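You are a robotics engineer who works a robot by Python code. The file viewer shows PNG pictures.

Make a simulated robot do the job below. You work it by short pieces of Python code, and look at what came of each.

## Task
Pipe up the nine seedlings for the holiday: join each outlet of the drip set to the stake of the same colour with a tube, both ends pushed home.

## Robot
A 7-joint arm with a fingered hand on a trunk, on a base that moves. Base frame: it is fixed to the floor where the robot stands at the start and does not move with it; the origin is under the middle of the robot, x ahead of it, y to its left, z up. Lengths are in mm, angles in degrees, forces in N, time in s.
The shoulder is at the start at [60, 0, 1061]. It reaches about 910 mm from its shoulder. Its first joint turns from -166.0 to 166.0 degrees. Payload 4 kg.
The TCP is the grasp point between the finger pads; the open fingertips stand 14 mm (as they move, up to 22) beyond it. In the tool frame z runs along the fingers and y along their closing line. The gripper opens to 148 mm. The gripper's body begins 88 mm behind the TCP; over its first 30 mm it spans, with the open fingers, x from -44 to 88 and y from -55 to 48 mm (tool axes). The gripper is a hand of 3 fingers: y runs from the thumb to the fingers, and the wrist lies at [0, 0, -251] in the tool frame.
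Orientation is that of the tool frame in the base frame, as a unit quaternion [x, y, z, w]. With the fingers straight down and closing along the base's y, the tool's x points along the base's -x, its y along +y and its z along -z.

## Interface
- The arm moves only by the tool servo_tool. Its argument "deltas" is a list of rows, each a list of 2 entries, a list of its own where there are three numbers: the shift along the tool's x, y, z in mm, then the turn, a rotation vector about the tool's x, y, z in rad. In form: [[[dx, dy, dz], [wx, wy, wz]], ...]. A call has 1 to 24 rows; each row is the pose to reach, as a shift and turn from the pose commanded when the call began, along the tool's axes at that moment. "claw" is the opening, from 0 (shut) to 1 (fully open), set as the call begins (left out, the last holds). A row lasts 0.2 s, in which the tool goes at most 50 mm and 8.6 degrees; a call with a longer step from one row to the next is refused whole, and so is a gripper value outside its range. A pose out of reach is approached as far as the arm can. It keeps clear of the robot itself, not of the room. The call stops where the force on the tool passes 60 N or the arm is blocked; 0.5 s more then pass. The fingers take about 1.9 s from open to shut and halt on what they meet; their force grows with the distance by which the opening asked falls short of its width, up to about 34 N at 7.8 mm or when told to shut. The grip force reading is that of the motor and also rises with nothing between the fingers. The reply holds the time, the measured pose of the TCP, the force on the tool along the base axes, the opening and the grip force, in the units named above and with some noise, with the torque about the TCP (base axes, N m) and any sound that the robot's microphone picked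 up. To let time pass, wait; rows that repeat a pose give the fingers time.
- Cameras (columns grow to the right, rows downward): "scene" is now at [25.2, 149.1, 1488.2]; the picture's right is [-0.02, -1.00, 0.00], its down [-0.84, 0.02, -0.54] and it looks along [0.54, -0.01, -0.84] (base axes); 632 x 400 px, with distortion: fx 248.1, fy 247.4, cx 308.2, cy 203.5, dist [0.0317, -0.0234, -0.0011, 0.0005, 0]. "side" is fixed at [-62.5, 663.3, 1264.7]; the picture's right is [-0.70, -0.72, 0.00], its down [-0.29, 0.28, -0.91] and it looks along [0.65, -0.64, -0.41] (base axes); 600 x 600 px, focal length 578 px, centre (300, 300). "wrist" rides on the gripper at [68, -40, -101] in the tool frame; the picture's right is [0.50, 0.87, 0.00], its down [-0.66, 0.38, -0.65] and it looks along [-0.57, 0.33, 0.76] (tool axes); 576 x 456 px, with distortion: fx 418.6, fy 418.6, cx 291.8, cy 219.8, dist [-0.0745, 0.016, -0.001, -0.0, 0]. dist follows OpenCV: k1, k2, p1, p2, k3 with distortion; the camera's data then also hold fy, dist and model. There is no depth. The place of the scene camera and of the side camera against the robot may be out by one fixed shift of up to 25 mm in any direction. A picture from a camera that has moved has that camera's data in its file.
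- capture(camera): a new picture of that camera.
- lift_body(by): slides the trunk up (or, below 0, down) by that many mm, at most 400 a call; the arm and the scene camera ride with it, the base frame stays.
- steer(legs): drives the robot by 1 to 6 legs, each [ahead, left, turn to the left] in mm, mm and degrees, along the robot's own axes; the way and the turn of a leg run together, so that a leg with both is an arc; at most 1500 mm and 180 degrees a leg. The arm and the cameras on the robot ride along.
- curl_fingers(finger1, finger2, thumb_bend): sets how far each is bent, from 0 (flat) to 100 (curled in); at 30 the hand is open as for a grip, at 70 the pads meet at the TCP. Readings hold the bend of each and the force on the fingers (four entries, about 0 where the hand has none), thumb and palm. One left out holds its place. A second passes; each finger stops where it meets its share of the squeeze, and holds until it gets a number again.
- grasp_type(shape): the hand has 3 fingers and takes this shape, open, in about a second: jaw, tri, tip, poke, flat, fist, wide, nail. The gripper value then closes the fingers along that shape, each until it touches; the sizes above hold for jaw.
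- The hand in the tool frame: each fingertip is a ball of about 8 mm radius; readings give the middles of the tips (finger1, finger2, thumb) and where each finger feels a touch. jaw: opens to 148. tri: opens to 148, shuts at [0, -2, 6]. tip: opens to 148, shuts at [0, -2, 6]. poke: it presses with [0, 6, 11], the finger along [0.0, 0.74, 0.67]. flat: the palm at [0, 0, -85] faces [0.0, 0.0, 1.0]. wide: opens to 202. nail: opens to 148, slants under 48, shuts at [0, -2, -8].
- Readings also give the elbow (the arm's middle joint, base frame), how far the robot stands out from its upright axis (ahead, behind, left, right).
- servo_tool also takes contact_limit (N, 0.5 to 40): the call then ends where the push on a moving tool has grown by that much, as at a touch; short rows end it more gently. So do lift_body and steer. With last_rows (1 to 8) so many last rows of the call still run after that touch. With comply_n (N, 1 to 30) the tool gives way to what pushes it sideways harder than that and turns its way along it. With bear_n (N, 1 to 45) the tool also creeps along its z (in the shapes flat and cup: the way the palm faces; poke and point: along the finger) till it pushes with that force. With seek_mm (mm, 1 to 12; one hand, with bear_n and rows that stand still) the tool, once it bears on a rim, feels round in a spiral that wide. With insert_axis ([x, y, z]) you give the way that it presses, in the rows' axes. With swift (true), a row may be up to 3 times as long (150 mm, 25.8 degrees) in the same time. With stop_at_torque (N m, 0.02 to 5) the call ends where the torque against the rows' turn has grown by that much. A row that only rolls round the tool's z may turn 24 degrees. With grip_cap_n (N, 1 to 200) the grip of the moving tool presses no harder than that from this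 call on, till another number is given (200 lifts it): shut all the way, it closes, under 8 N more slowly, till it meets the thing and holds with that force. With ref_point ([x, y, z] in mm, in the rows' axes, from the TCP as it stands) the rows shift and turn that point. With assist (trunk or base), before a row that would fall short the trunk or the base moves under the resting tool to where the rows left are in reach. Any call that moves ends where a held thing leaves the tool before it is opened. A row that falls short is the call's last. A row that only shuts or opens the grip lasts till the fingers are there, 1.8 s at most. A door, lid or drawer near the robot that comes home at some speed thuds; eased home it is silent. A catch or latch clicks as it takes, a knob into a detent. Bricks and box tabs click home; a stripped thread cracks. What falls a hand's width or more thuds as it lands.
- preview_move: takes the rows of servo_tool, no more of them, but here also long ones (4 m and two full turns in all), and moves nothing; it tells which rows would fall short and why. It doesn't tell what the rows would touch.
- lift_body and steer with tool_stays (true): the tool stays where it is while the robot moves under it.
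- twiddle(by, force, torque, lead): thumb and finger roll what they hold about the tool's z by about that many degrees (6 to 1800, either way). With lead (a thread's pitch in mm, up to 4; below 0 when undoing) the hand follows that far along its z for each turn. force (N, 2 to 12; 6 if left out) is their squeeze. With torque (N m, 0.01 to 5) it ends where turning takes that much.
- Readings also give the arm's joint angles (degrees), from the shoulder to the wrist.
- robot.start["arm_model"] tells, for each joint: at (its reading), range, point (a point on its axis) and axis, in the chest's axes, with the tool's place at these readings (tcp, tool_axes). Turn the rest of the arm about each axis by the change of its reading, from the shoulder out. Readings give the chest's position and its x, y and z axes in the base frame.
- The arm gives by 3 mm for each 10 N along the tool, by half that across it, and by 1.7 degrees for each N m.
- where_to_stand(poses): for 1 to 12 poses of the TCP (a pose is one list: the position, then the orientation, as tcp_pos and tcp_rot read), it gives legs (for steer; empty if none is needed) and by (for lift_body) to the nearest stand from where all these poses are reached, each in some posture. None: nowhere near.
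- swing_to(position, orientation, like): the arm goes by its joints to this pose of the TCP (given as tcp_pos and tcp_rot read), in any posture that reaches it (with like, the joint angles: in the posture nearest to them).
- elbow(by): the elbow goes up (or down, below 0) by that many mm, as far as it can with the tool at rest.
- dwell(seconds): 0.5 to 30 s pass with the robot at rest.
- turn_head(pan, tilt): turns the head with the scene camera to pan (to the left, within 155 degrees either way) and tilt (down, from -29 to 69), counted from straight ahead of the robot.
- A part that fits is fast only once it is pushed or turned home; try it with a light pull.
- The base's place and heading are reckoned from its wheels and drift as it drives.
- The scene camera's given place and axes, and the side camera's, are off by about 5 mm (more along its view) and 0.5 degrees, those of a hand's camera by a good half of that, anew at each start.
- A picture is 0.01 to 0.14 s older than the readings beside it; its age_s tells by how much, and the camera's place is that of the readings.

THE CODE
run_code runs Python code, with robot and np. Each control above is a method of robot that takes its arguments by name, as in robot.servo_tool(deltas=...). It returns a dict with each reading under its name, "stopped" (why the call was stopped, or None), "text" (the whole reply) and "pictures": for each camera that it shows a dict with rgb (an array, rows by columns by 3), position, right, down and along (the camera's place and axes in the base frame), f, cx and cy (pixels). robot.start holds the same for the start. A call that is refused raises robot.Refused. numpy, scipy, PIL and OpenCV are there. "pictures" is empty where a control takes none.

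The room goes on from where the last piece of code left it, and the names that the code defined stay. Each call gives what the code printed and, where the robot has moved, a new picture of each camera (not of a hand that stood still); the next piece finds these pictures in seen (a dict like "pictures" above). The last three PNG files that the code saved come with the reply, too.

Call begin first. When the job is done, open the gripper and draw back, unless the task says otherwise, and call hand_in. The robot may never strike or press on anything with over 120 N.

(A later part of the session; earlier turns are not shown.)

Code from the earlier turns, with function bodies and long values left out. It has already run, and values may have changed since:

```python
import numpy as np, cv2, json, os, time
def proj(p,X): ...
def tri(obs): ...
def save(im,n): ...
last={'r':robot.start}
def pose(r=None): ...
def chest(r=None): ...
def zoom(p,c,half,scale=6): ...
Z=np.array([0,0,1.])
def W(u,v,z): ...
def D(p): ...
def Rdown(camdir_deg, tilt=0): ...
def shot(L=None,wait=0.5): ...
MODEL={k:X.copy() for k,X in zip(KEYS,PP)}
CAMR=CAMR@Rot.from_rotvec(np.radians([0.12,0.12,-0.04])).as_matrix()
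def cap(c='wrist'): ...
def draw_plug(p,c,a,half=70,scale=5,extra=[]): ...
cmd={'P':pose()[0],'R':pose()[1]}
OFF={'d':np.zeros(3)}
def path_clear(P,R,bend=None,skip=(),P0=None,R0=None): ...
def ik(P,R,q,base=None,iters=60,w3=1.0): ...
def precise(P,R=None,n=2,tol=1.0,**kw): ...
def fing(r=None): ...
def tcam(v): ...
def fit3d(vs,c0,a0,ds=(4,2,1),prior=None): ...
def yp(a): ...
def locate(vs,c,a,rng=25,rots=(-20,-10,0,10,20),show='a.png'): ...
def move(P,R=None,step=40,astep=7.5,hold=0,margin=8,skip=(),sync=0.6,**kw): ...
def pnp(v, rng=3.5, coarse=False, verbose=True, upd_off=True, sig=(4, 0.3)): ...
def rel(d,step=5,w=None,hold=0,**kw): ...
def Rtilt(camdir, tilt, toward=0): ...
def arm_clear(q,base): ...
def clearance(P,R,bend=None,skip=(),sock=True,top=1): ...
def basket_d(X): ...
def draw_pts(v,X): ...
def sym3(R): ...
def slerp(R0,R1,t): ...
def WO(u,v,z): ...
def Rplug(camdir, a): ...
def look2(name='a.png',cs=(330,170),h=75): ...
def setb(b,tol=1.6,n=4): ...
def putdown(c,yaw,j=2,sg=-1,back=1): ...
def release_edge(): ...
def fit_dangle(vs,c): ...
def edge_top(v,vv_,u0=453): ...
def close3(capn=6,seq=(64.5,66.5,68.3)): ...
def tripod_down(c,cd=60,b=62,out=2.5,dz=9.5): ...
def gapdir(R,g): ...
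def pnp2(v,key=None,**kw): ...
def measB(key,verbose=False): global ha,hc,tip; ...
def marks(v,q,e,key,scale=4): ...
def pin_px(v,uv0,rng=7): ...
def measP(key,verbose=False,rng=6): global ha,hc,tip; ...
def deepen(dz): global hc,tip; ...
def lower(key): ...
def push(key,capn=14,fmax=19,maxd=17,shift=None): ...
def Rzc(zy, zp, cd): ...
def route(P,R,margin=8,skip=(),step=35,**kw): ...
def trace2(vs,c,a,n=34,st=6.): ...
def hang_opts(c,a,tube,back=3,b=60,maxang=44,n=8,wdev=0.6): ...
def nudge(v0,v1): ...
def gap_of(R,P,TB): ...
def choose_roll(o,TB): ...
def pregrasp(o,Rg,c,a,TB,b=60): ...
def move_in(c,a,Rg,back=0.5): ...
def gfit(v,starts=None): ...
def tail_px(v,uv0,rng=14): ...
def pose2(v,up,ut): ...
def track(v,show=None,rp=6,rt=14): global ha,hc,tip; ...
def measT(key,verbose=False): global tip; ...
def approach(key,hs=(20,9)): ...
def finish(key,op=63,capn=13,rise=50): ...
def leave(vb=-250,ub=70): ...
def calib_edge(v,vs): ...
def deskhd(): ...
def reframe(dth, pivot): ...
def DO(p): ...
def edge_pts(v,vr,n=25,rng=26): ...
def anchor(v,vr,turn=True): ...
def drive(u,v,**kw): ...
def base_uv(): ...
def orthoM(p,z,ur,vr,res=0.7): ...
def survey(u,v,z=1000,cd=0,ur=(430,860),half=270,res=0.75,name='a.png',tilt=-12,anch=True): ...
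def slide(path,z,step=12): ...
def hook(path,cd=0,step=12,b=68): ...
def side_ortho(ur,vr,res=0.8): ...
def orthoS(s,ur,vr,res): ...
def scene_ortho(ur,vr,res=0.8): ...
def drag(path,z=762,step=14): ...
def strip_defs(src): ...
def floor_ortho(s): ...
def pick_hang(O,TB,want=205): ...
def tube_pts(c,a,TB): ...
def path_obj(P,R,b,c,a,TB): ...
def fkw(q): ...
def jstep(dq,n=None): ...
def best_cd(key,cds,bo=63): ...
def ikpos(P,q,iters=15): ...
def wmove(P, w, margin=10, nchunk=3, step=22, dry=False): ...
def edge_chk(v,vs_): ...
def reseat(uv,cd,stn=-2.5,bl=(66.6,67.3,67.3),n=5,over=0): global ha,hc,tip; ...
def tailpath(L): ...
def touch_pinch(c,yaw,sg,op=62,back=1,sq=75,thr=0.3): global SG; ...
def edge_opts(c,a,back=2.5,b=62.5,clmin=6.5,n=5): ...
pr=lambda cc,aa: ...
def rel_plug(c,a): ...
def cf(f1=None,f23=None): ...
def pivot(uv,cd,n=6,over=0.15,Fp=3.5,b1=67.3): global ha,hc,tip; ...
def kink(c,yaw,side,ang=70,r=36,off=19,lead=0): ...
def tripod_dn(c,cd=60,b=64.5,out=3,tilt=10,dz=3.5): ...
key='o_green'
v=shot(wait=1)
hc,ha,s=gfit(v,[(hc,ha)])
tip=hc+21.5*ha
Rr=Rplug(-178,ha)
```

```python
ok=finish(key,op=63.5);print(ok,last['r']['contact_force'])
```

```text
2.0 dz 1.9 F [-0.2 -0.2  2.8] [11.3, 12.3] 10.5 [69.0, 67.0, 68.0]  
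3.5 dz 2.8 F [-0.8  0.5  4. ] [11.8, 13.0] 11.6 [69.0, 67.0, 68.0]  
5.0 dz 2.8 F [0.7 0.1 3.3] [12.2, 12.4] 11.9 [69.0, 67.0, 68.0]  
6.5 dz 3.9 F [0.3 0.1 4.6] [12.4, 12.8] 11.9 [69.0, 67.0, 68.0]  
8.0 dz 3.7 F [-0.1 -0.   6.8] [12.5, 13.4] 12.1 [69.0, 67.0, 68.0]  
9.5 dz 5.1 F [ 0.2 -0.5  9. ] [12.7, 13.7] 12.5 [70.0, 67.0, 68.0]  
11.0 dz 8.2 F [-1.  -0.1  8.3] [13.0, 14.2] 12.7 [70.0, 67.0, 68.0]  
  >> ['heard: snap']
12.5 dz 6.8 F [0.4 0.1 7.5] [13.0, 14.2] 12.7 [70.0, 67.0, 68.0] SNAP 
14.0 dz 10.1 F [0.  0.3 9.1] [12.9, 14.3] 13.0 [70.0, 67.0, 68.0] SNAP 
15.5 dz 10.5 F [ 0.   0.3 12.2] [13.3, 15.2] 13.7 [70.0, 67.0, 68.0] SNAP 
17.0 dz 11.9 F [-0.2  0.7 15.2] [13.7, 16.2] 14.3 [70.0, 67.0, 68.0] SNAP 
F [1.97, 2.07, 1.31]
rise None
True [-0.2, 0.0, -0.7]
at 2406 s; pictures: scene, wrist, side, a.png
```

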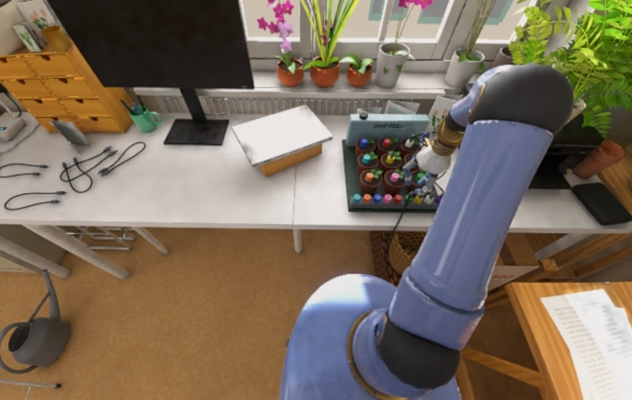

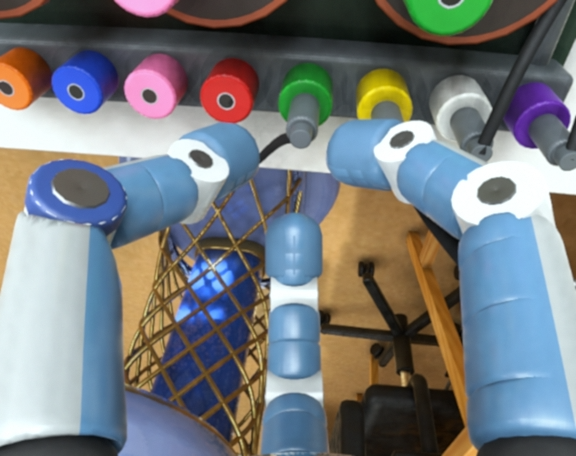

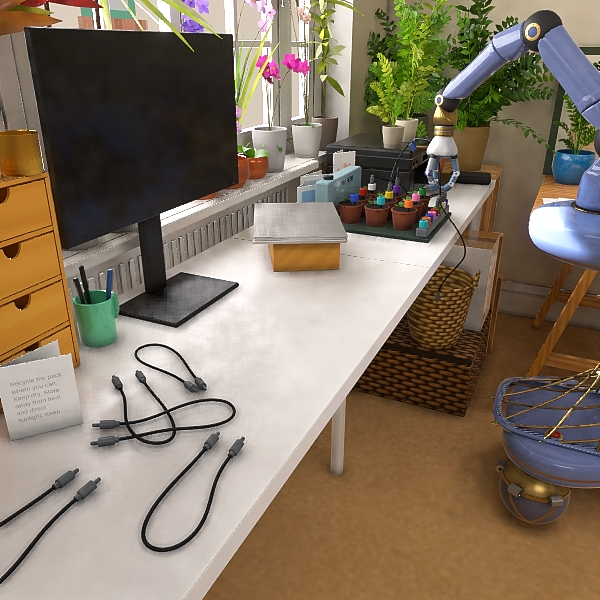

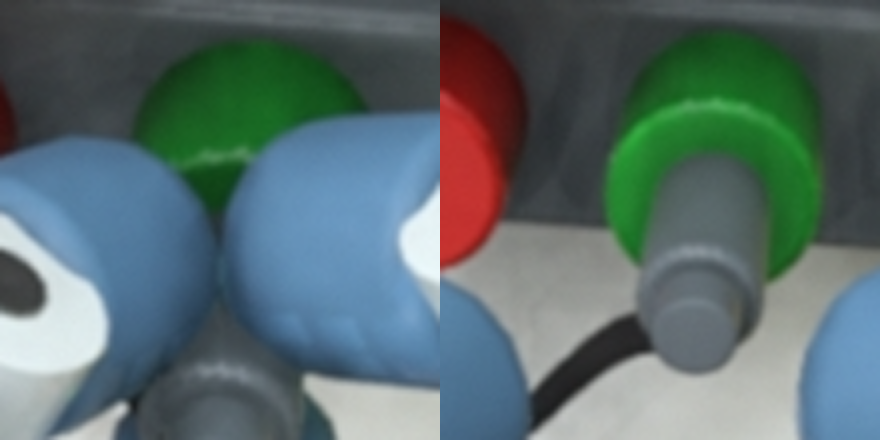

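```python
rel(W(-20,25,20),step=10,contact_limit=4);move(WO(420,-1060,900),cmd['R'],step=20)
move(WO(370,-1060,900),Rdown(-90));move(WO(370,-1060,900),Rtilt(-10,10));setb([45]*3);v1=shot(wait=1)
s_=cap('side');sc=cap('scene')
save(np.hstack([zoom(s_,(440,270),70,5),zoom(sc,(400,240),70,5)]),'b.png')
```

```text
at 2418 s; pictures: scene, wrist, side, b.png
```

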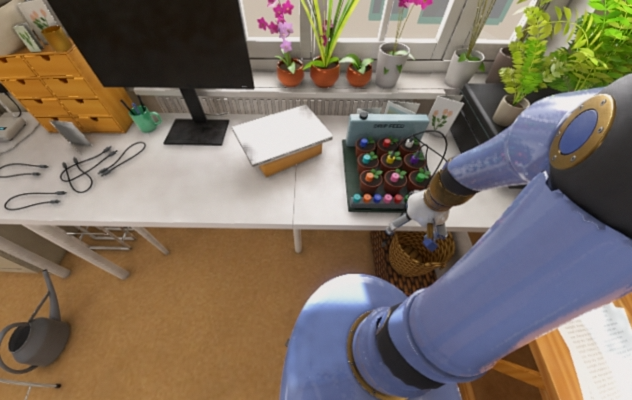

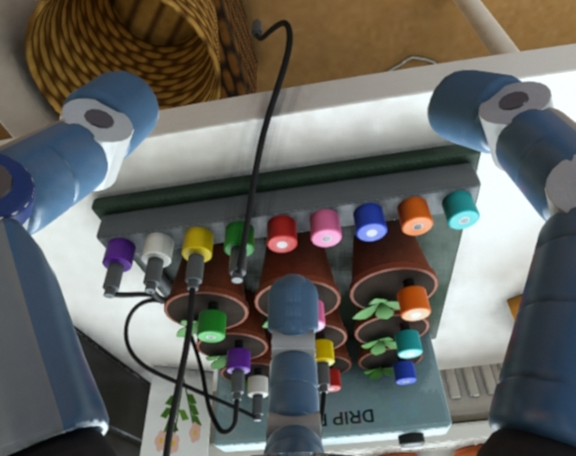

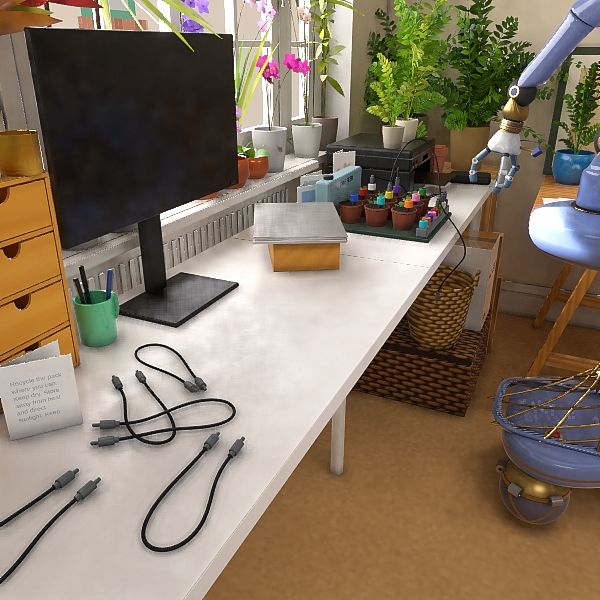

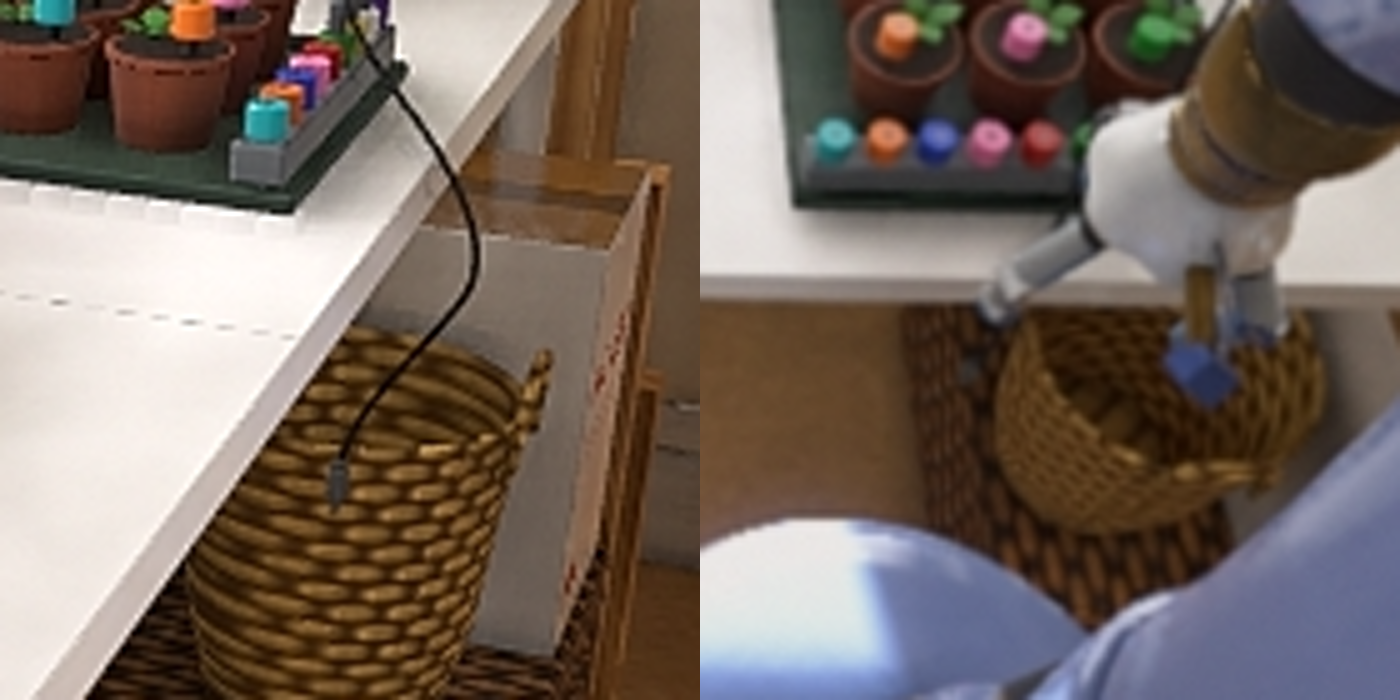

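```python
move(WO(360,-990,880),Rtilt(-30,5));v2=shot(wait=1)
s2=dict(s_);s2['position']=s2['position']+W(-10,13,0)+OFF['d']
X,e=tri([(v1,(256,30)),(s2,(437.5,296.5))]);print(DO(X),e,basket_d(DO(X)[None]),proj(v2,X))
save(zoom(v2,proj(v2,X),60,5),'a.png'); print(base_uv())
```

```text
[  531.64 -1115.19   483.47] [array([ 3.7, 16.8]), array([5.2, 3.3])] [55.] [260.73 119.92]
[  16.45 -951.02]
at 2420 s; pictures: scene, wrist, side, a.png
```

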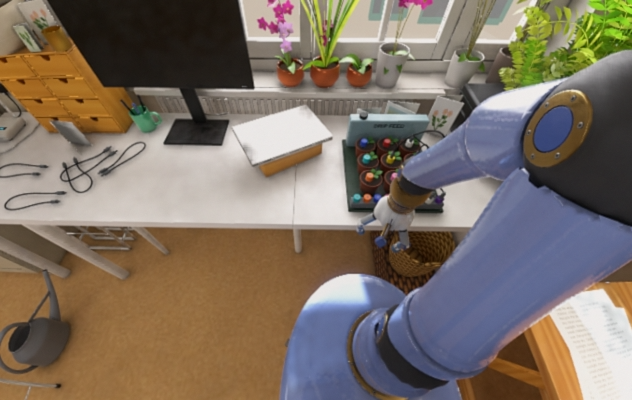

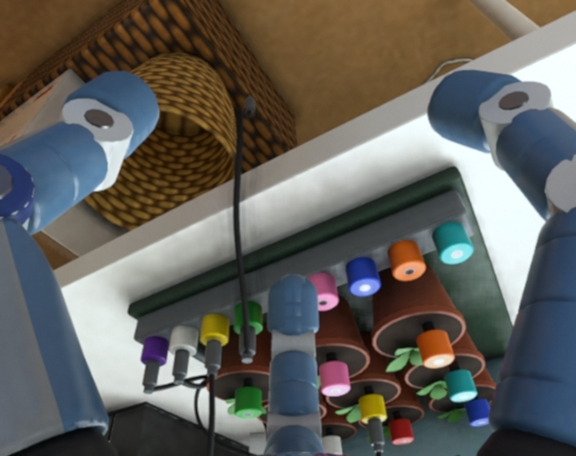

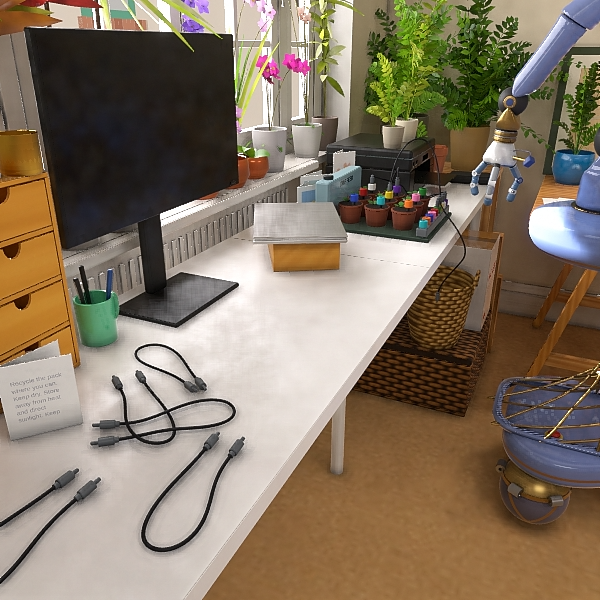

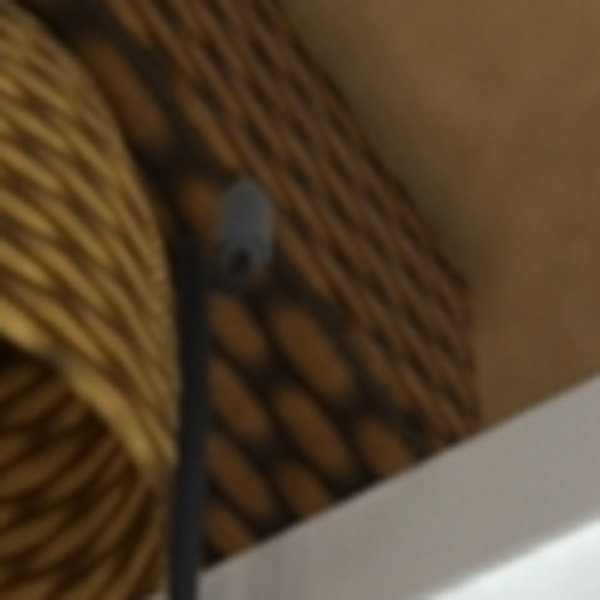

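```python
X,e=tri([(v1,(256,30)),(v2,(249.5,105.5))]);print(DO(X),e,basket_d(DO(X)[None]),proj(s_,X),proj(s2,X))
print(proj(s_,MODEL['o_cyan']+OFF['d']),proj(s2,MODEL['o_cyan']+OFF['d']))
```

```text
[  503.56 -1113.28   492.14] [array([-0.2, -1.3]), array([0.5, 1.1])] [60.19] [444.25 302.02] [451.27 299.22]
[430.28 224.09] [438.5  221.85]
at 2420 s; pictures: none, as the robot has not moved
```

```python
drive(-40,-843);print(base_uv(),DO(pose()[0]),last['r']['joint angles'])
setb([56]*3)
move(WO(370,-1040,880),Rtilt(-10,10));v=shot(wait=1);q,n=pnp(v,coarse=False);print(D(OFF['d']))
route(WO(365,-1050,730),Rzc(-28,-66,-10));va=shot(wait=1)
Xm=WO(503.5,-1113,492);print(proj(va,Xm));save(zoom(va,proj(va,Xm),60,5),'a.png');print(last['r']['joint angles'])
```

```text
base [ -16.11 -818.94] 18.1 None
[ -40.72 -839.12] [ 303.76 -880.6   878.  ] [22.5, 4.8, 14.1, 143.7, -0.7, 26.7, -37.8]
pnp n 1 inl 1 med 0.01 dx [-0.69 -0.52 -0.2 ] [-0.04  0.09 -0.13]
[24.61 20.18  0.  ]
[286.71  44.91]
[35.7, 41.5, 3.3, 136.0, -0.8, -21.4, -82.8]
at 2428 s; pictures: scene, wrist, side, a.png
```

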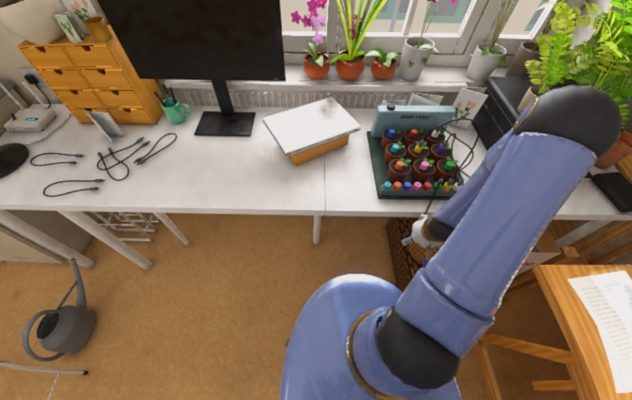

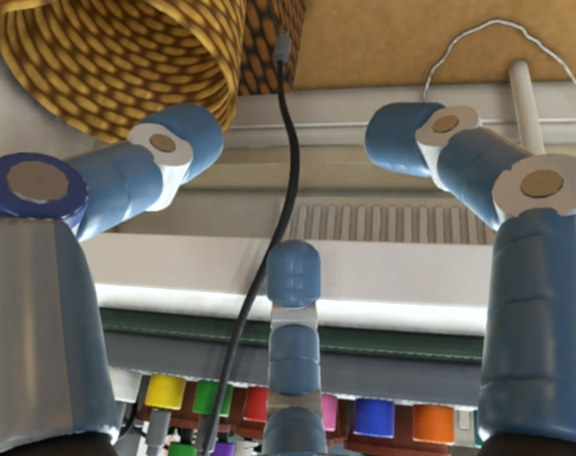

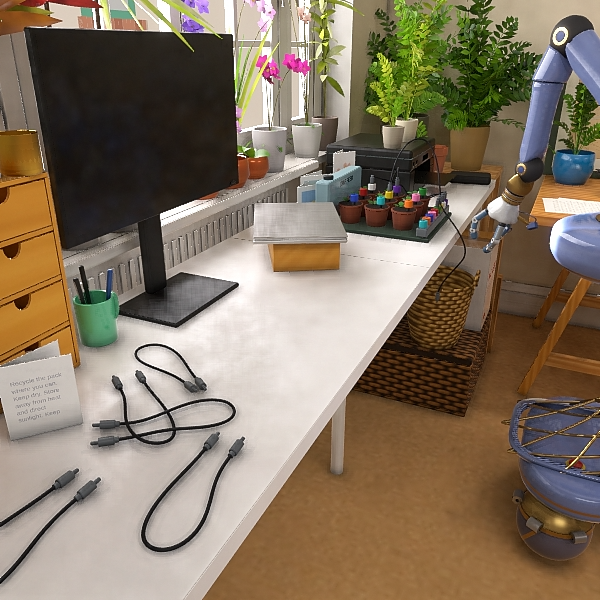

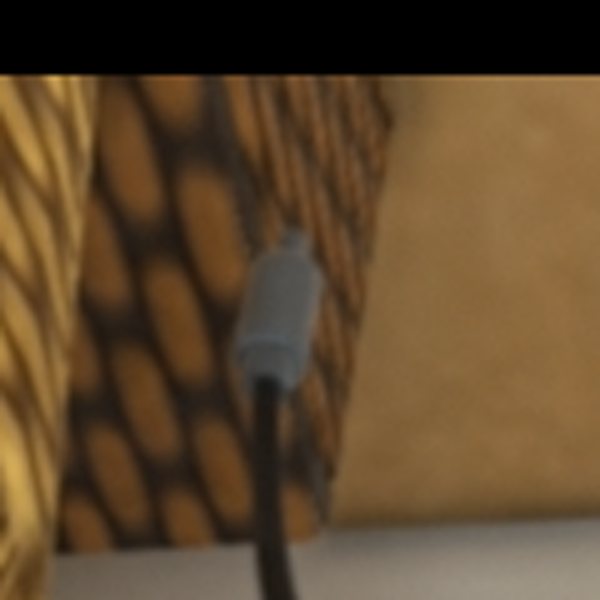

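```python
route(WO(365,-1010,660),Rzc(-35,-58,-30));vb=shot(wait=1)
c,a,s=locate([va,vb],Xm,-Z,rng=20);print(DO(c))
TB=trace2([va,vb],c,a,n=40);print(DO(TB[::4]).round())
save(np.hstack([draw_pts(va,TB),draw_pts(vb,TB)]),'b.png')
```

```text
locate [0.9, 0.84] [array([-0.7, -1. ]), array([1. , 0.8])] -> [  522.85 -1094.37   499.23] [-20.8 -80.8] 0.57
[  498.24 -1114.55   499.23]
[[  496. -1114.   517.]
 [  490. -1110.   539.]
 [  480. -1104.   561.]
 [  470. -1099.   582.]
 [  458. -1093.   601.]
 [  446. -1086.   621.]
 [  434. -1078.   641.]
 [  425. -1071.   661.]
 [  421. -1067.   685.]
 [  425. -1070.   708.]
 [  429. -1078.   730.]]
at 2430 s; pictures: scene, wrist, side, a.png, b.png
```

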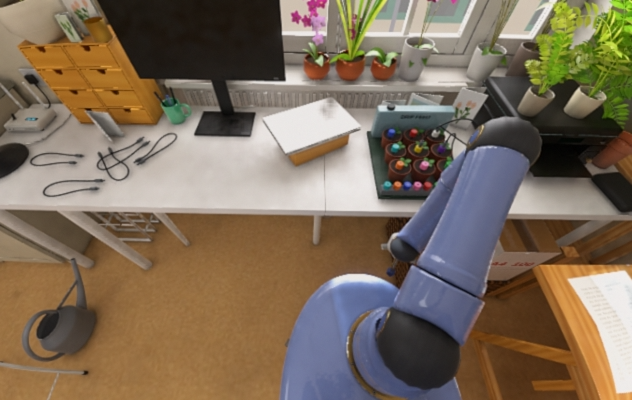

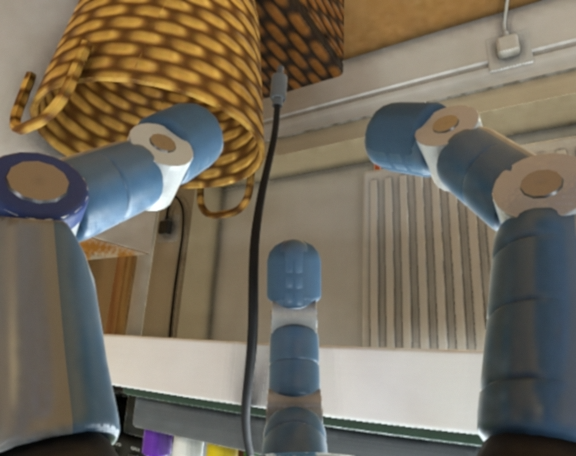

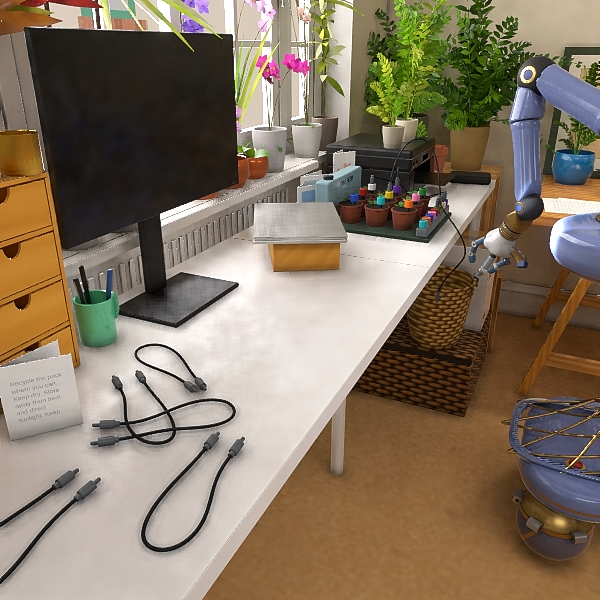

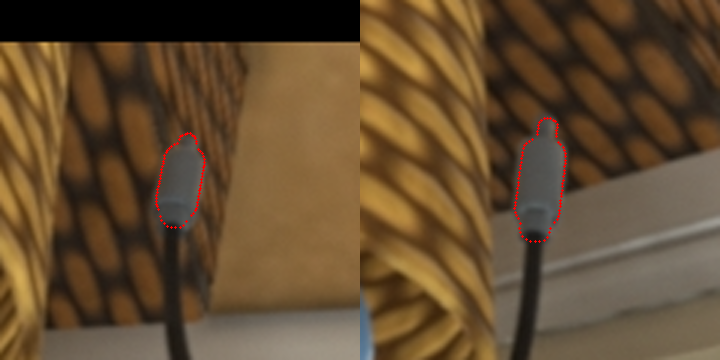

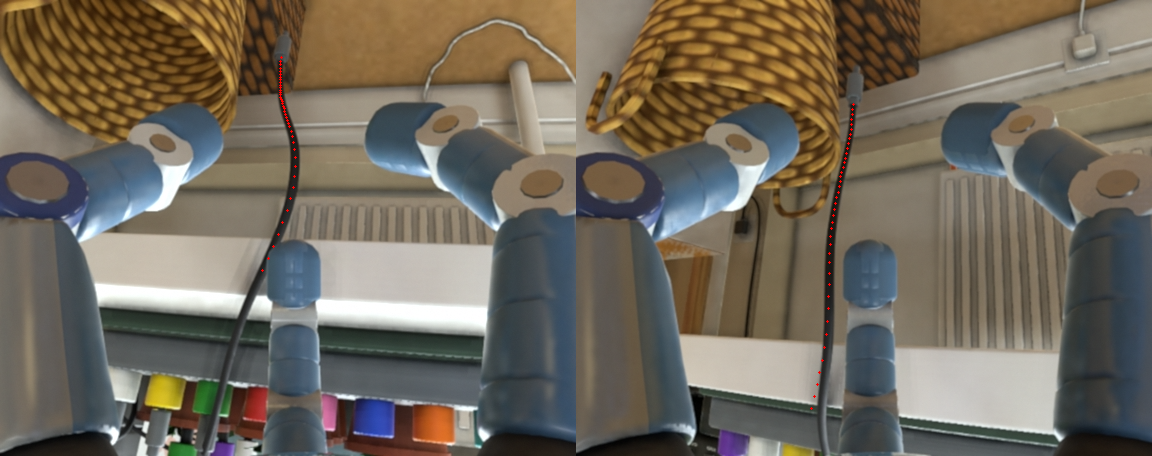

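```python
O=hang_opts(c,a,TB,b=60,back=1.5,wdev=1.2,maxang=54,n=40)
for o in O[:40:3]: print(round(o[0],1),o[1:6])
o,Rg=pick_hang(O,TB)
```

```text
14.6 (13.3, 21.5, 7.0, 27.0, array([ 27.1, -57.6]))
14.6 (13.3, 18.3, 7.0, 27.0, array([ 27.1, -57.6]))
11.3 (13.3, 38.1, 1.7, 27.0, array([ 27.1, -57.6]))
11.1 (22.9, 34.5, 1.5, 27.0, array([ 19. , -56.5]))
11.1 (22.9, 20.8, 1.5, 27.0, array([ 19. , -56.5]))
11.0 (21.4, 19.1, 11.9, 30.0, array([ 28.5, -54.7]))
11.0 (21.4, 37.1, 6.1, 30.0, array([ 28.5, -54.7]))
11.0 (21.4, 16.5, 11.9, 30.0, array([ 28.5, -54.7]))
11.0 (32.2, 32.9, 6.5, 30.0, array([ 20.1, -53.6]))
11.0 (32.2, 20.0, 6.5, 30.0, array([ 20.1, -53.6]))
10.0 (13.5, 38.8, -3.2, 24.0, array([ 17.7, -59.4]))
10.0 (13.5, 22.0, -3.2, 24.0, array([ 17.7, -59.4]))
9.9 (13.5, 34.5, -3.3, 24.0, array([ 17.7, -59.4]))
7.4 (14.0, 13.1, 14.5, 33.0, array([ 38.3, -53.1]))
pick 14.3 (13.3, 21.5, 7.0, 27.0, array([ 27.1, -57.6])) gap 208 [  38.   92.   -8.   67.  -96.  -37. -119.] 0.0 (13.3, 'desk', 'cuff') ((23, 'desk'), 111) [0.27 0.36 0.89]
at 2430 s; pictures: none, as the robot has not moved
```

```python
for du,dv in [(0,0),(0,-110),(-40,-110),(30,-110),(-40,0)]:
    for R in sym3(o[7]):
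        q,e=ik(o[6]-W(du,dv,0),R,last['r']['joint angles'],iters=80);print(du,dv,gap_of(R,o[6],TB),np.round(q),round(e,1),clearance(o[6],R,[60]*3),np.round(D(R.apply(CAMR[:,2])),2))
```

```text
0 0 208 [  39.   92.   -7.   67.  -97.  -36. -119.] 0.0 (13.3, 'desk', 'cuff') [-0.01  0.72 -0.69]
0 0 88 [  67.  100.   38.   67.  -17.   18. -121.] 0.0 (13.3, 'desk', 'cuff') [ 0.93  0.21 -0.32]
0 0 328 [ 48.  92.   7.  67.  64.  27. -54.] 0.0 (13.3, 'desk', 'cuff') [ 0.16 -0.37 -0.91]
0 -110 208 [  18.   89.  -17.   85.  -63.  -43. -134.] 0.0 (13.3, 'desk', 'cuff') [-0.01  0.72 -0.69]
0 -110 88 [ 57.  93.  29.  85. -71.  -3. -54.] 0.0 (13.3, 'desk', 'cuff') [ 0.93  0.21 -0.32]
0 -110 328 [ 60.  95.  33.  85.  22.  -1. -30.] 0.0 (13.3, 'desk', 'cuff') [ 0.16 -0.37 -0.91]
-40 -110 208 [  22.   90.  -11.   77.  -74.  -35. -127.] 0.0 (13.3, 'desk', 'cuff') [-0.01  0.72 -0.69]
-40 -110 88 [ 56.  97.  35.  77. -39.   4. -88.] 0.0 (13.3, 'desk', 'cuff') [ 0.93  0.21 -0.32]
-40 -110 328 [ 50.  94.  28.  77.  52.   5. -51.] 0.0 (13.3, 'desk', 'cuff') [ 0.16 -0.37 -0.91]
30 -110 208 [  15.   90.  -22.   90.  -58.  -49. -138.] 0.0 (13.3, 'desk', 'cuff') [-0.01  0.72 -0.69]
30 -110 88 [ 38.  86.   3.  90. -68. -28. -35.] 0.0 (13.3, 'desk', 'cuff') [ 0.93  0.21 -0.32]
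30 -110 328 [ 65.  95.  33.  90.   7.  -4. -20.] 0.0 (13.3, 'desk', 'cuff') [ 0.16 -0.37 -0.91]
-40 0 208 [  35.   96.   -9.   57. -102.  -38. -107.] 0.0 (13.3, 'desk', 'cuff') [-0.01  0.72 -0.69]
-40 0 88 [  59.  101.   35.   57.   -4.   22. -127.] 0.0 (13.3, 'desk', 'cuff') [ 0.93  0.21 -0.32]
-40 0 328 [ 42.  95.   4.  57.  61.  31. -43.] 0.0 (13.3, 'desk', 'cuff') [ 0.16 -0.37 -0.91]
at 2430 s; pictures: none, as the robot has not moved
```

```python
Pp=pregrasp(o,Rg,c,a,TB)
P1=WO(385,-1120,600);R1=slerp(cmd['R'],Rg,0.6);P2=Pp+W(-35,-12,22)
print(path_obj(P1,R1,56,c,a,TB),path_clear(P1,R1))
move(P1,R1,step=25,astep=6);v3=shot(wait=1);print(last['r']['joint angles'],arm_clear(np.array(last['r']['joint angles']),chest()))
print(path_obj(P2,Rg,56,c,a,TB),path_clear(P2,Rg))
```

```text
pregrasp [ -0.   0. -42.] 9.6 15.6
20.4 (48.4, 'desk', 'f1_1')
[32.9, 76.8, -21.6, 110.7, -50.0, -59.8, -108.1] ((169, 'trestle'), 44)
24.1 (22.9, 'desk', 'cam')
at 2434 s; pictures: scene, wrist, side
```

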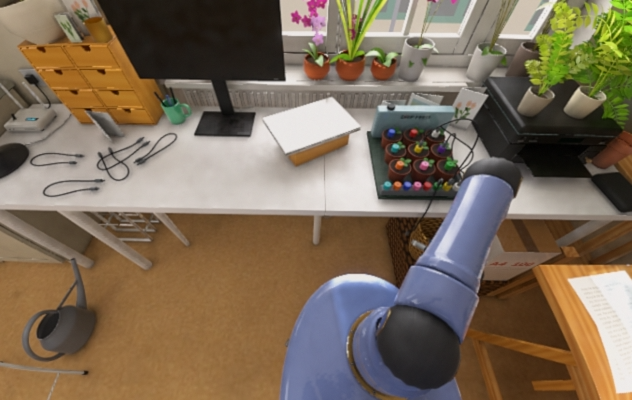

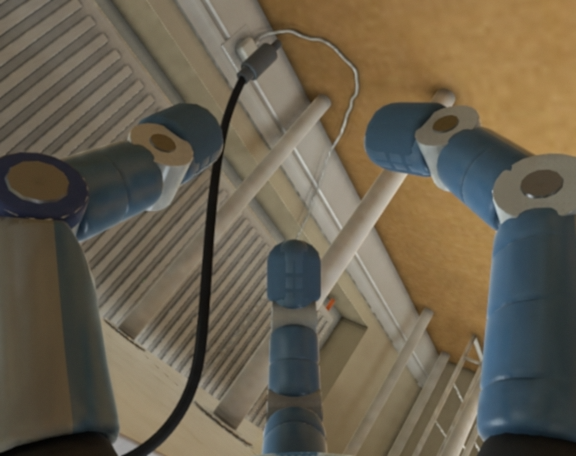

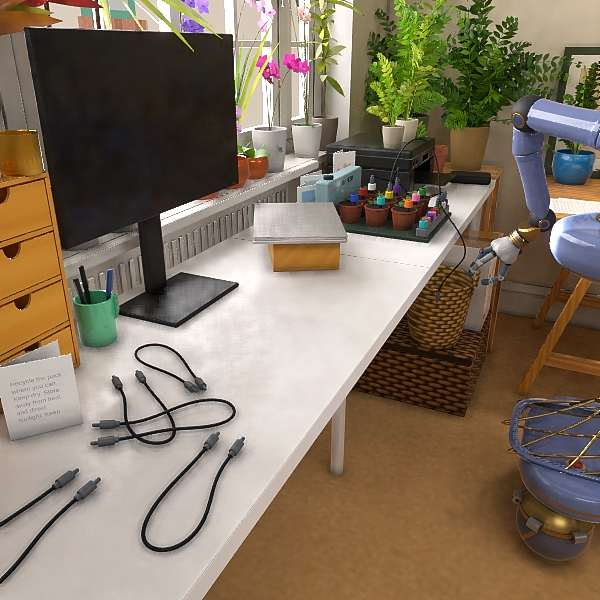

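```python
move(P2,Rg,step=20,astep=6);v4=shot(wait=1.5);print(last['r']['joint angles'],arm_clear(np.array(last['r']['joint angles']),chest()))
c,a,s=locate([vb,v3,v4],c,a,rng=12);print(DO(c))
TB=trace2([vb,v3,v4],c,a,n=34)
O=hang_opts(c,a,TB,b=60,back=1.5,wdev=1.2,maxang=42,n=10);o,Rg=pick_hang(O,TB);Pp=pregrasp(o,Rg,c,a,TB)
print(path_obj(Pp,Rg,56,c,a,TB),path_clear(Pp,Rg))
```

```text
[25.2, 87.3, -33.5, 83.5, -74.0, -59.0, -126.4] ((85, 'desk'), 119)
locate [0.86, 0.35, 0.51] [array([0.6, 0.2]), array([-1.2,  3.8]), array([ 5.6, -2.1])] -> [  524.46 -1095.1    498.9 ] [ 51.7 -88.5] 0.51
[  499.85 -1115.28   498.9 ]
pick 7.1 (14.1, 18.1, 12.4, 33.0, array([ 30.8, -55.6])) gap 202 [  39.   94.   -8.   62. -100.  -41. -113.] 0.0 (15.1, 'desk', 'cuff') ((24, 'desk'), 106) [0.24 0.49 0.84]
pregrasp [  0.   0. -42.] 9.0 18.2
17.0 (18.2, 'desk', 'cuff')
at 2438 s; pictures: scene, wrist, side, a.png
```

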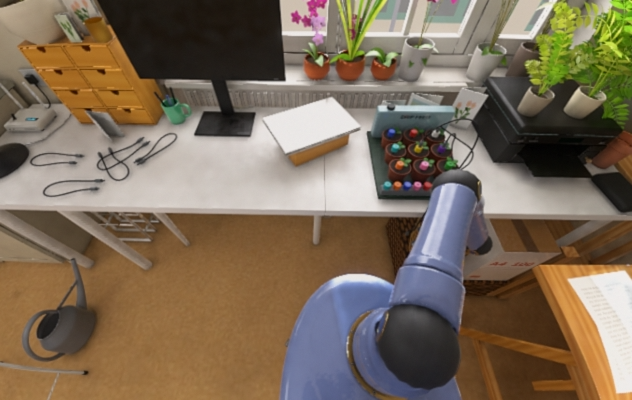

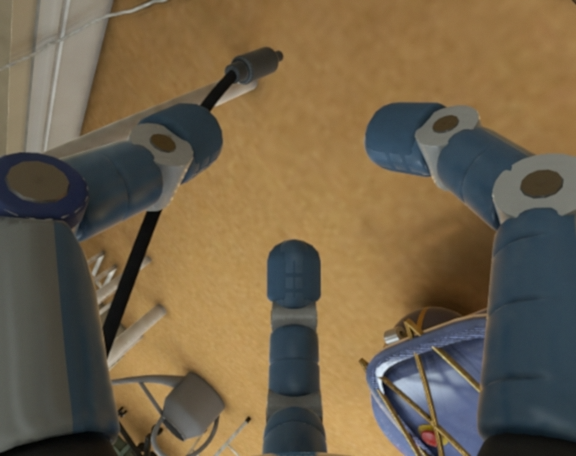

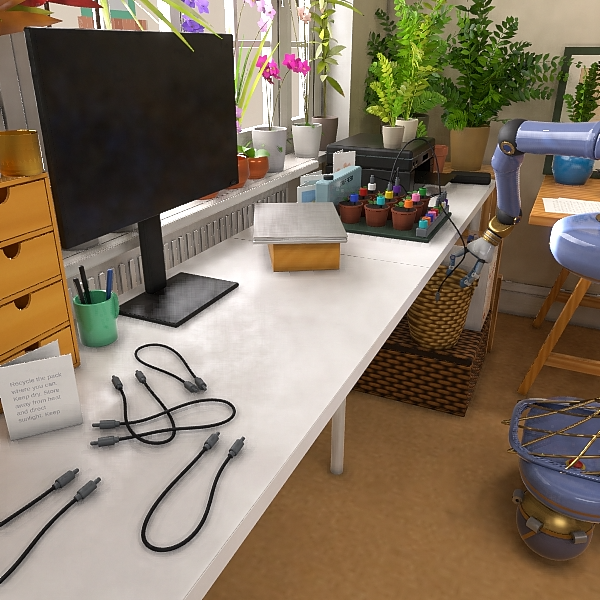

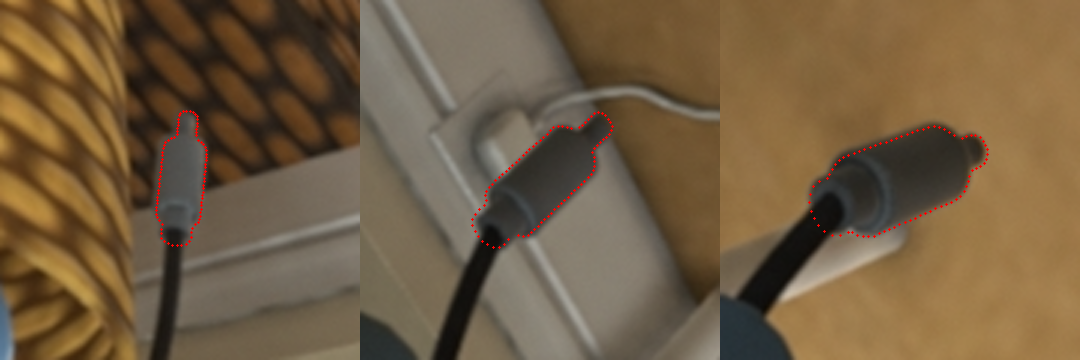

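```python
setb([60]*3);precise(Pp,Rg,step=15);v5=shot(wait=1.0)
c,a,s=fit3d([v3,v4,v5],c,a,ds=(2,1));print(DO(c),yp(a),s)
v6,c3,a3=move_in(c,a,Rg,back=2);print(last['r']['joint angles'],arm_clear(np.array(last['r']['joint angles']),chest()))
save(np.hstack([draw_plug(v5,c,a,60,4),draw_plug(v6,c3,a3,60,4)]),'a.png')
```

```text
[  501.02 -1114.2    497.69] [ 51.9 -86.9] 0.5150994062423706
off [0.24 0.67 0.01] axis [0.19 0.49 0.85] 0.61 None
[25.8, 98.9, -31.0, 62.4, -76.6, -55.0, -112.5] ((22, 'desk'), 96)
at 2446 s; pictures: scene, wrist, side, a.png
```

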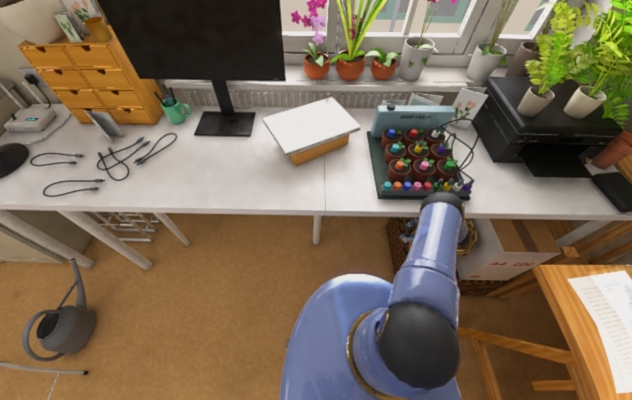

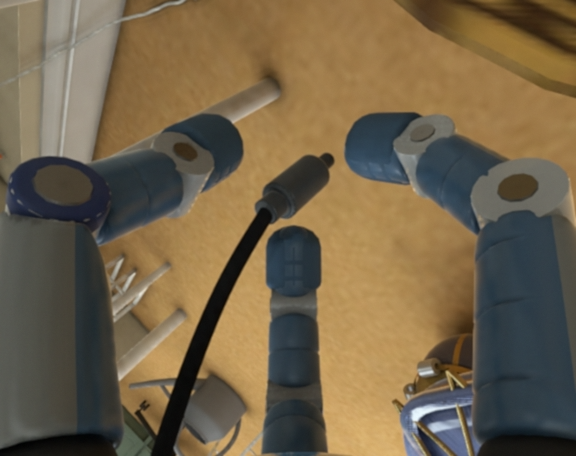

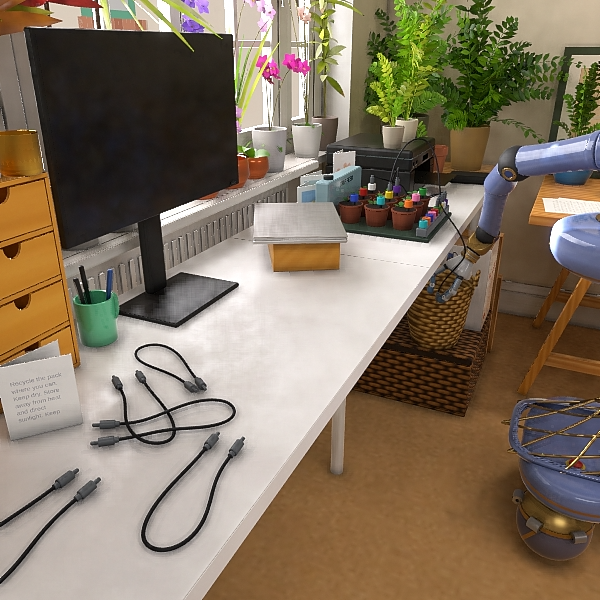

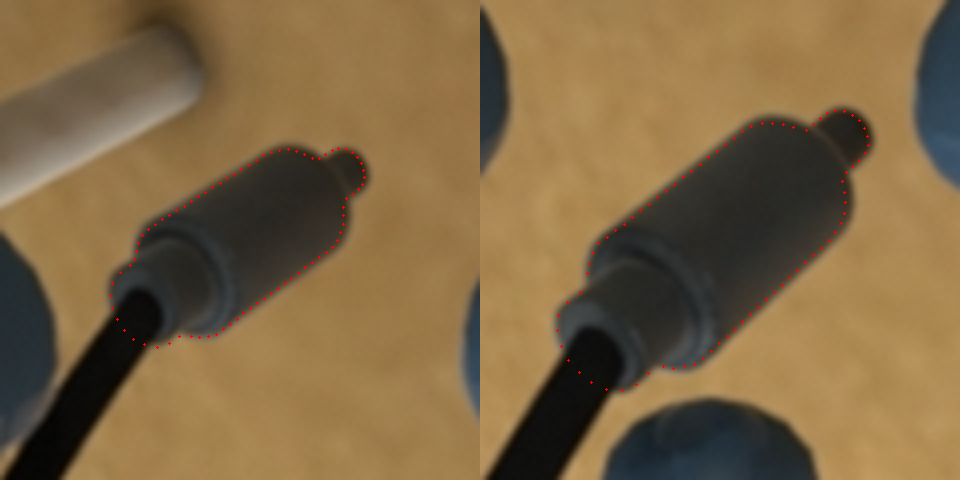

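```python
close3();v=shot()
hc,ha,s=gfit(v,[(np.array([0,0,8.]),np.array([0.1,0.25,0.96])),(np.array([0,0,8.]),np.array([0,0,1.])),(np.array([0,1,8.]),np.array([0.19,0.49,0.85]))]);save(draw_plug(tcam(v),hc,ha,60,4),'a.png')
```

```text
bend [69.0, 69.0, 67.0] tips [[10.6, 5.2, 4.9], [-10.3, 5.1, 5.6], [-0.2, -11.1, 5.0]] touch [[5.8, 2.8, 5.7], [-5.3, 1.8, 5.7], [-0.2, -8.3, 5.2]] ff [3.4, 4.2, 0.1, 0.0, 3.2, 0.0] F [0.1, 0.2, -0.5] gf 5.2
hc [ 0.37 -0.23  8.09] ha [0.1  0.11 0.99] tilt 9 s 0.35 stations [-1.5 -2.9 -4.4] d [11.9 11.8 10.4]
at 2450 s; pictures: scene, wrist, side, a.png
```

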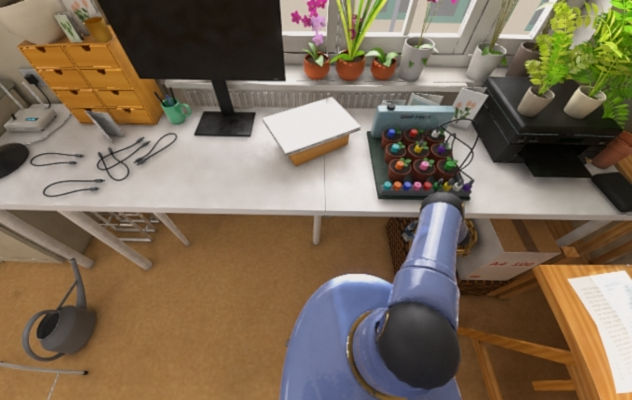

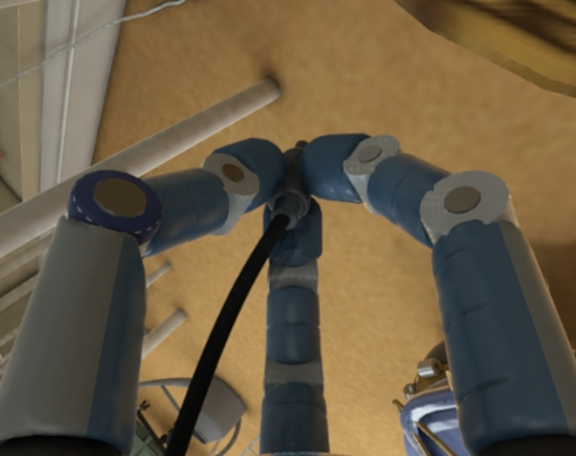

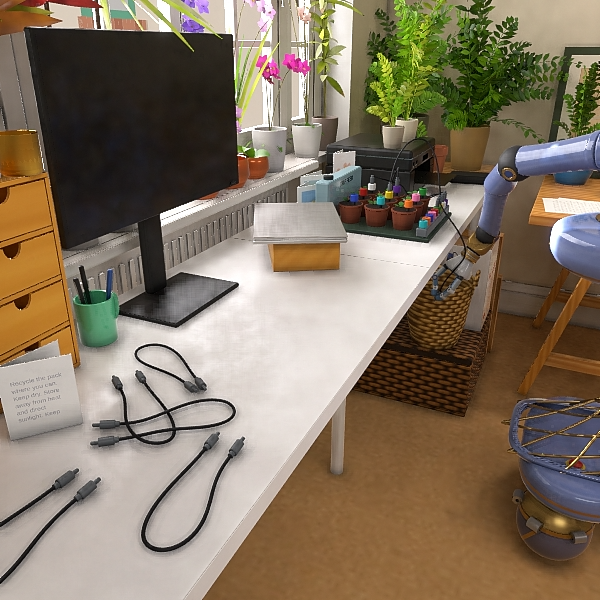

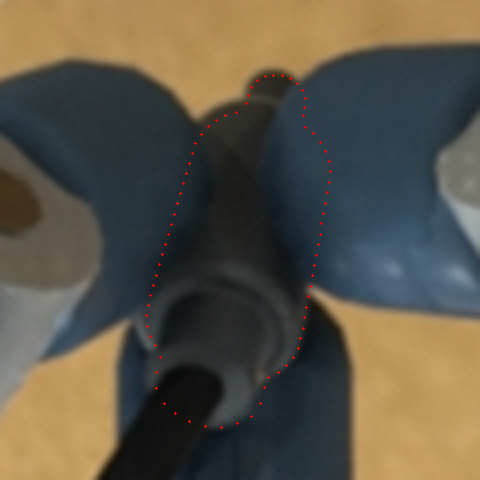

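```python
move(WO(400,-1125,575),cmd['R'],step=15);fing()
move(WO(375,-1115,620),slerp(cmd['R'],Rzc(-28,-66,-10),0.6),step=15,astep=5);fing();print(last['r']['joint angles'])
wmove(WO(370,-1110,800),[0,20,-55],dry=True)
```

```text
bend [69.0, 68.0, 67.0] tips [[10.6, 5.2, 4.9], [-10.3, 5.1, 5.6], [-0.2, -11.1, 5.0]] touch [[6.0, 3.2, 6.0], [-5.4, 2.4, 5.9], [0.9, -7.6, 5.6]] ff [3.1, 3.6, 0.1, 0.0, 2.6, 0.0] F [0.0, 0.4, -1.4] gf 4.5
  bend [69.0, 69.0, 67.0] tips [[10.6, 5.2, 4.9], [-9.1, 5.1, 5.9], [-0.2, -11.1, 5.0]] touch [[5.5, 2.9, 5.4], [-5.3, 1.1, 6.2], [0.8, -8.0, 5.2]] ff [2.8, 3.7, 0.0, 0.1, 2.8, 0.0] F [0.2, 0.1, -0.3] gf 3.8
[30.5, 69.2, -19.6, 117.4, -45.3, -49.2, -92.1]
[ 25.  54. -16. 125. -30. -26. -80.] (40.7, 'desk', 'f1_0') [-30.8 -65.2] ((189, 'desk'), 73)
[ 22.  42. -13. 124. -15.  -3. -67.] (38.6, 'desk', 'f1_0') [-56.1 -70.8] ((221, 'desk'), 136)
[ 21.  34. -14. 118.   0.  20. -55.] (59.8, 'desk', 'f1_2') [-76.2 -78.4] ((258, 'pots'), 210)
at 2456 s; pictures: scene, wrist, side
```

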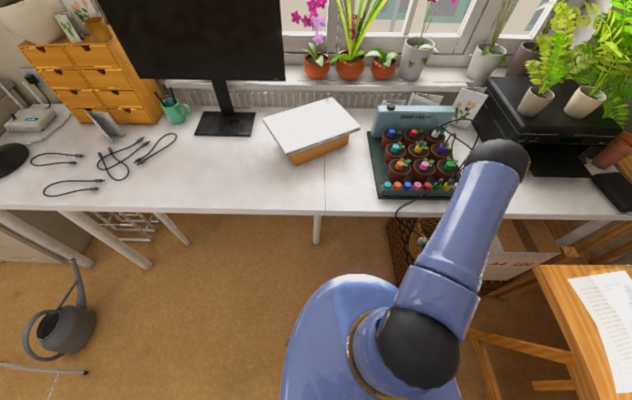

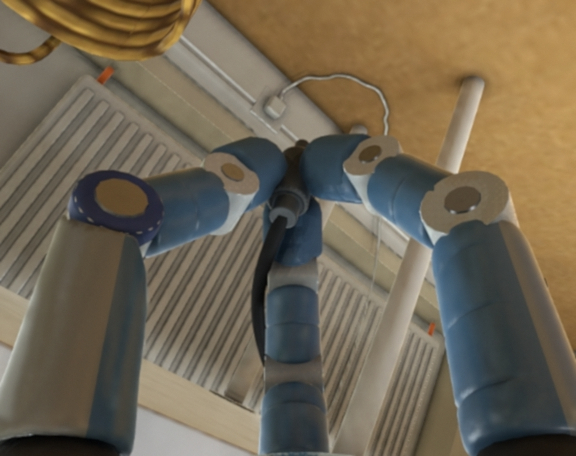

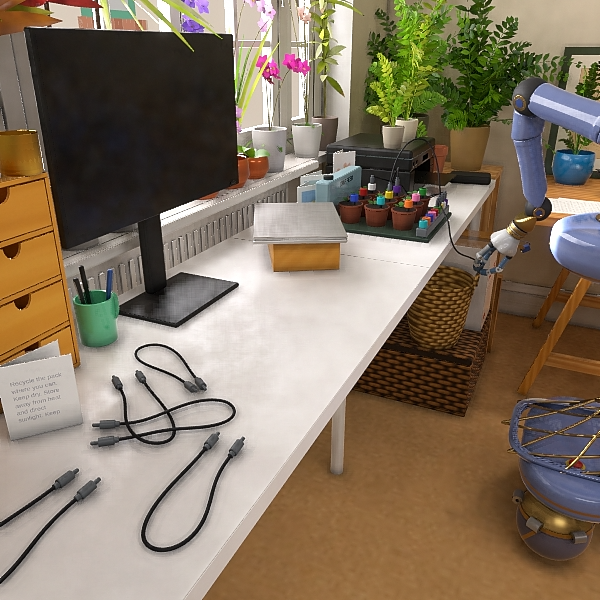

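```python
wmove(WO(370,-1130,800),[0,20,-55]);fing()
move(WO(400,-1160,900),Rdown(-30),step=20);fing();look2('b.png')
```

```text
[24.0, 54.5, -17.7, 124.2, -32.7, -26.9, -76.1] [  372. -1121.   680.] [-31.6 -65.2] None
[19.5, 43.4, -16.4, 123.1, -19.5, -3.3, -62.1] [  371. -1124.   740.] [-60.1 -69.6] None
[22.3, 35.7, -14.2, 115.9, -6.2, 20.1, -49.6] [  372. -1131.   800.] [-81.2 -76.3] None
  bend [69.0, 69.0, 68.0] tips [[10.6, 5.2, 4.9], [-9.1, 5.1, 5.9], [-0.5, -11.5, 6.5]] touch [[6.3, 3.0, 5.1], [-4.7, 1.3, 4.9], [0.8, -8.2, 4.7]] ff [4.7, 5.5, 0.0, 0.1, 4.3, 0.0] F [0.6, -0.7, 0.2] gf 6.0
  bend [69.0, 69.0, 68.0] tips [[8.7, 5.5, 5.1], [-9.1, 5.1, 5.9], [0.7, -10.3, 5.3]] touch [[7.0, 3.0, 5.5], [-3.7, 2.5, 5.2], [1.4, -7.4, 5.0]] ff [4.9, 5.5, 0.0, 0.0, 5.0, 0.0] F [-0.7, -0.1, 0.5] gf 6.3
at 2463 s; pictures: scene, wrist, side, b.png
```

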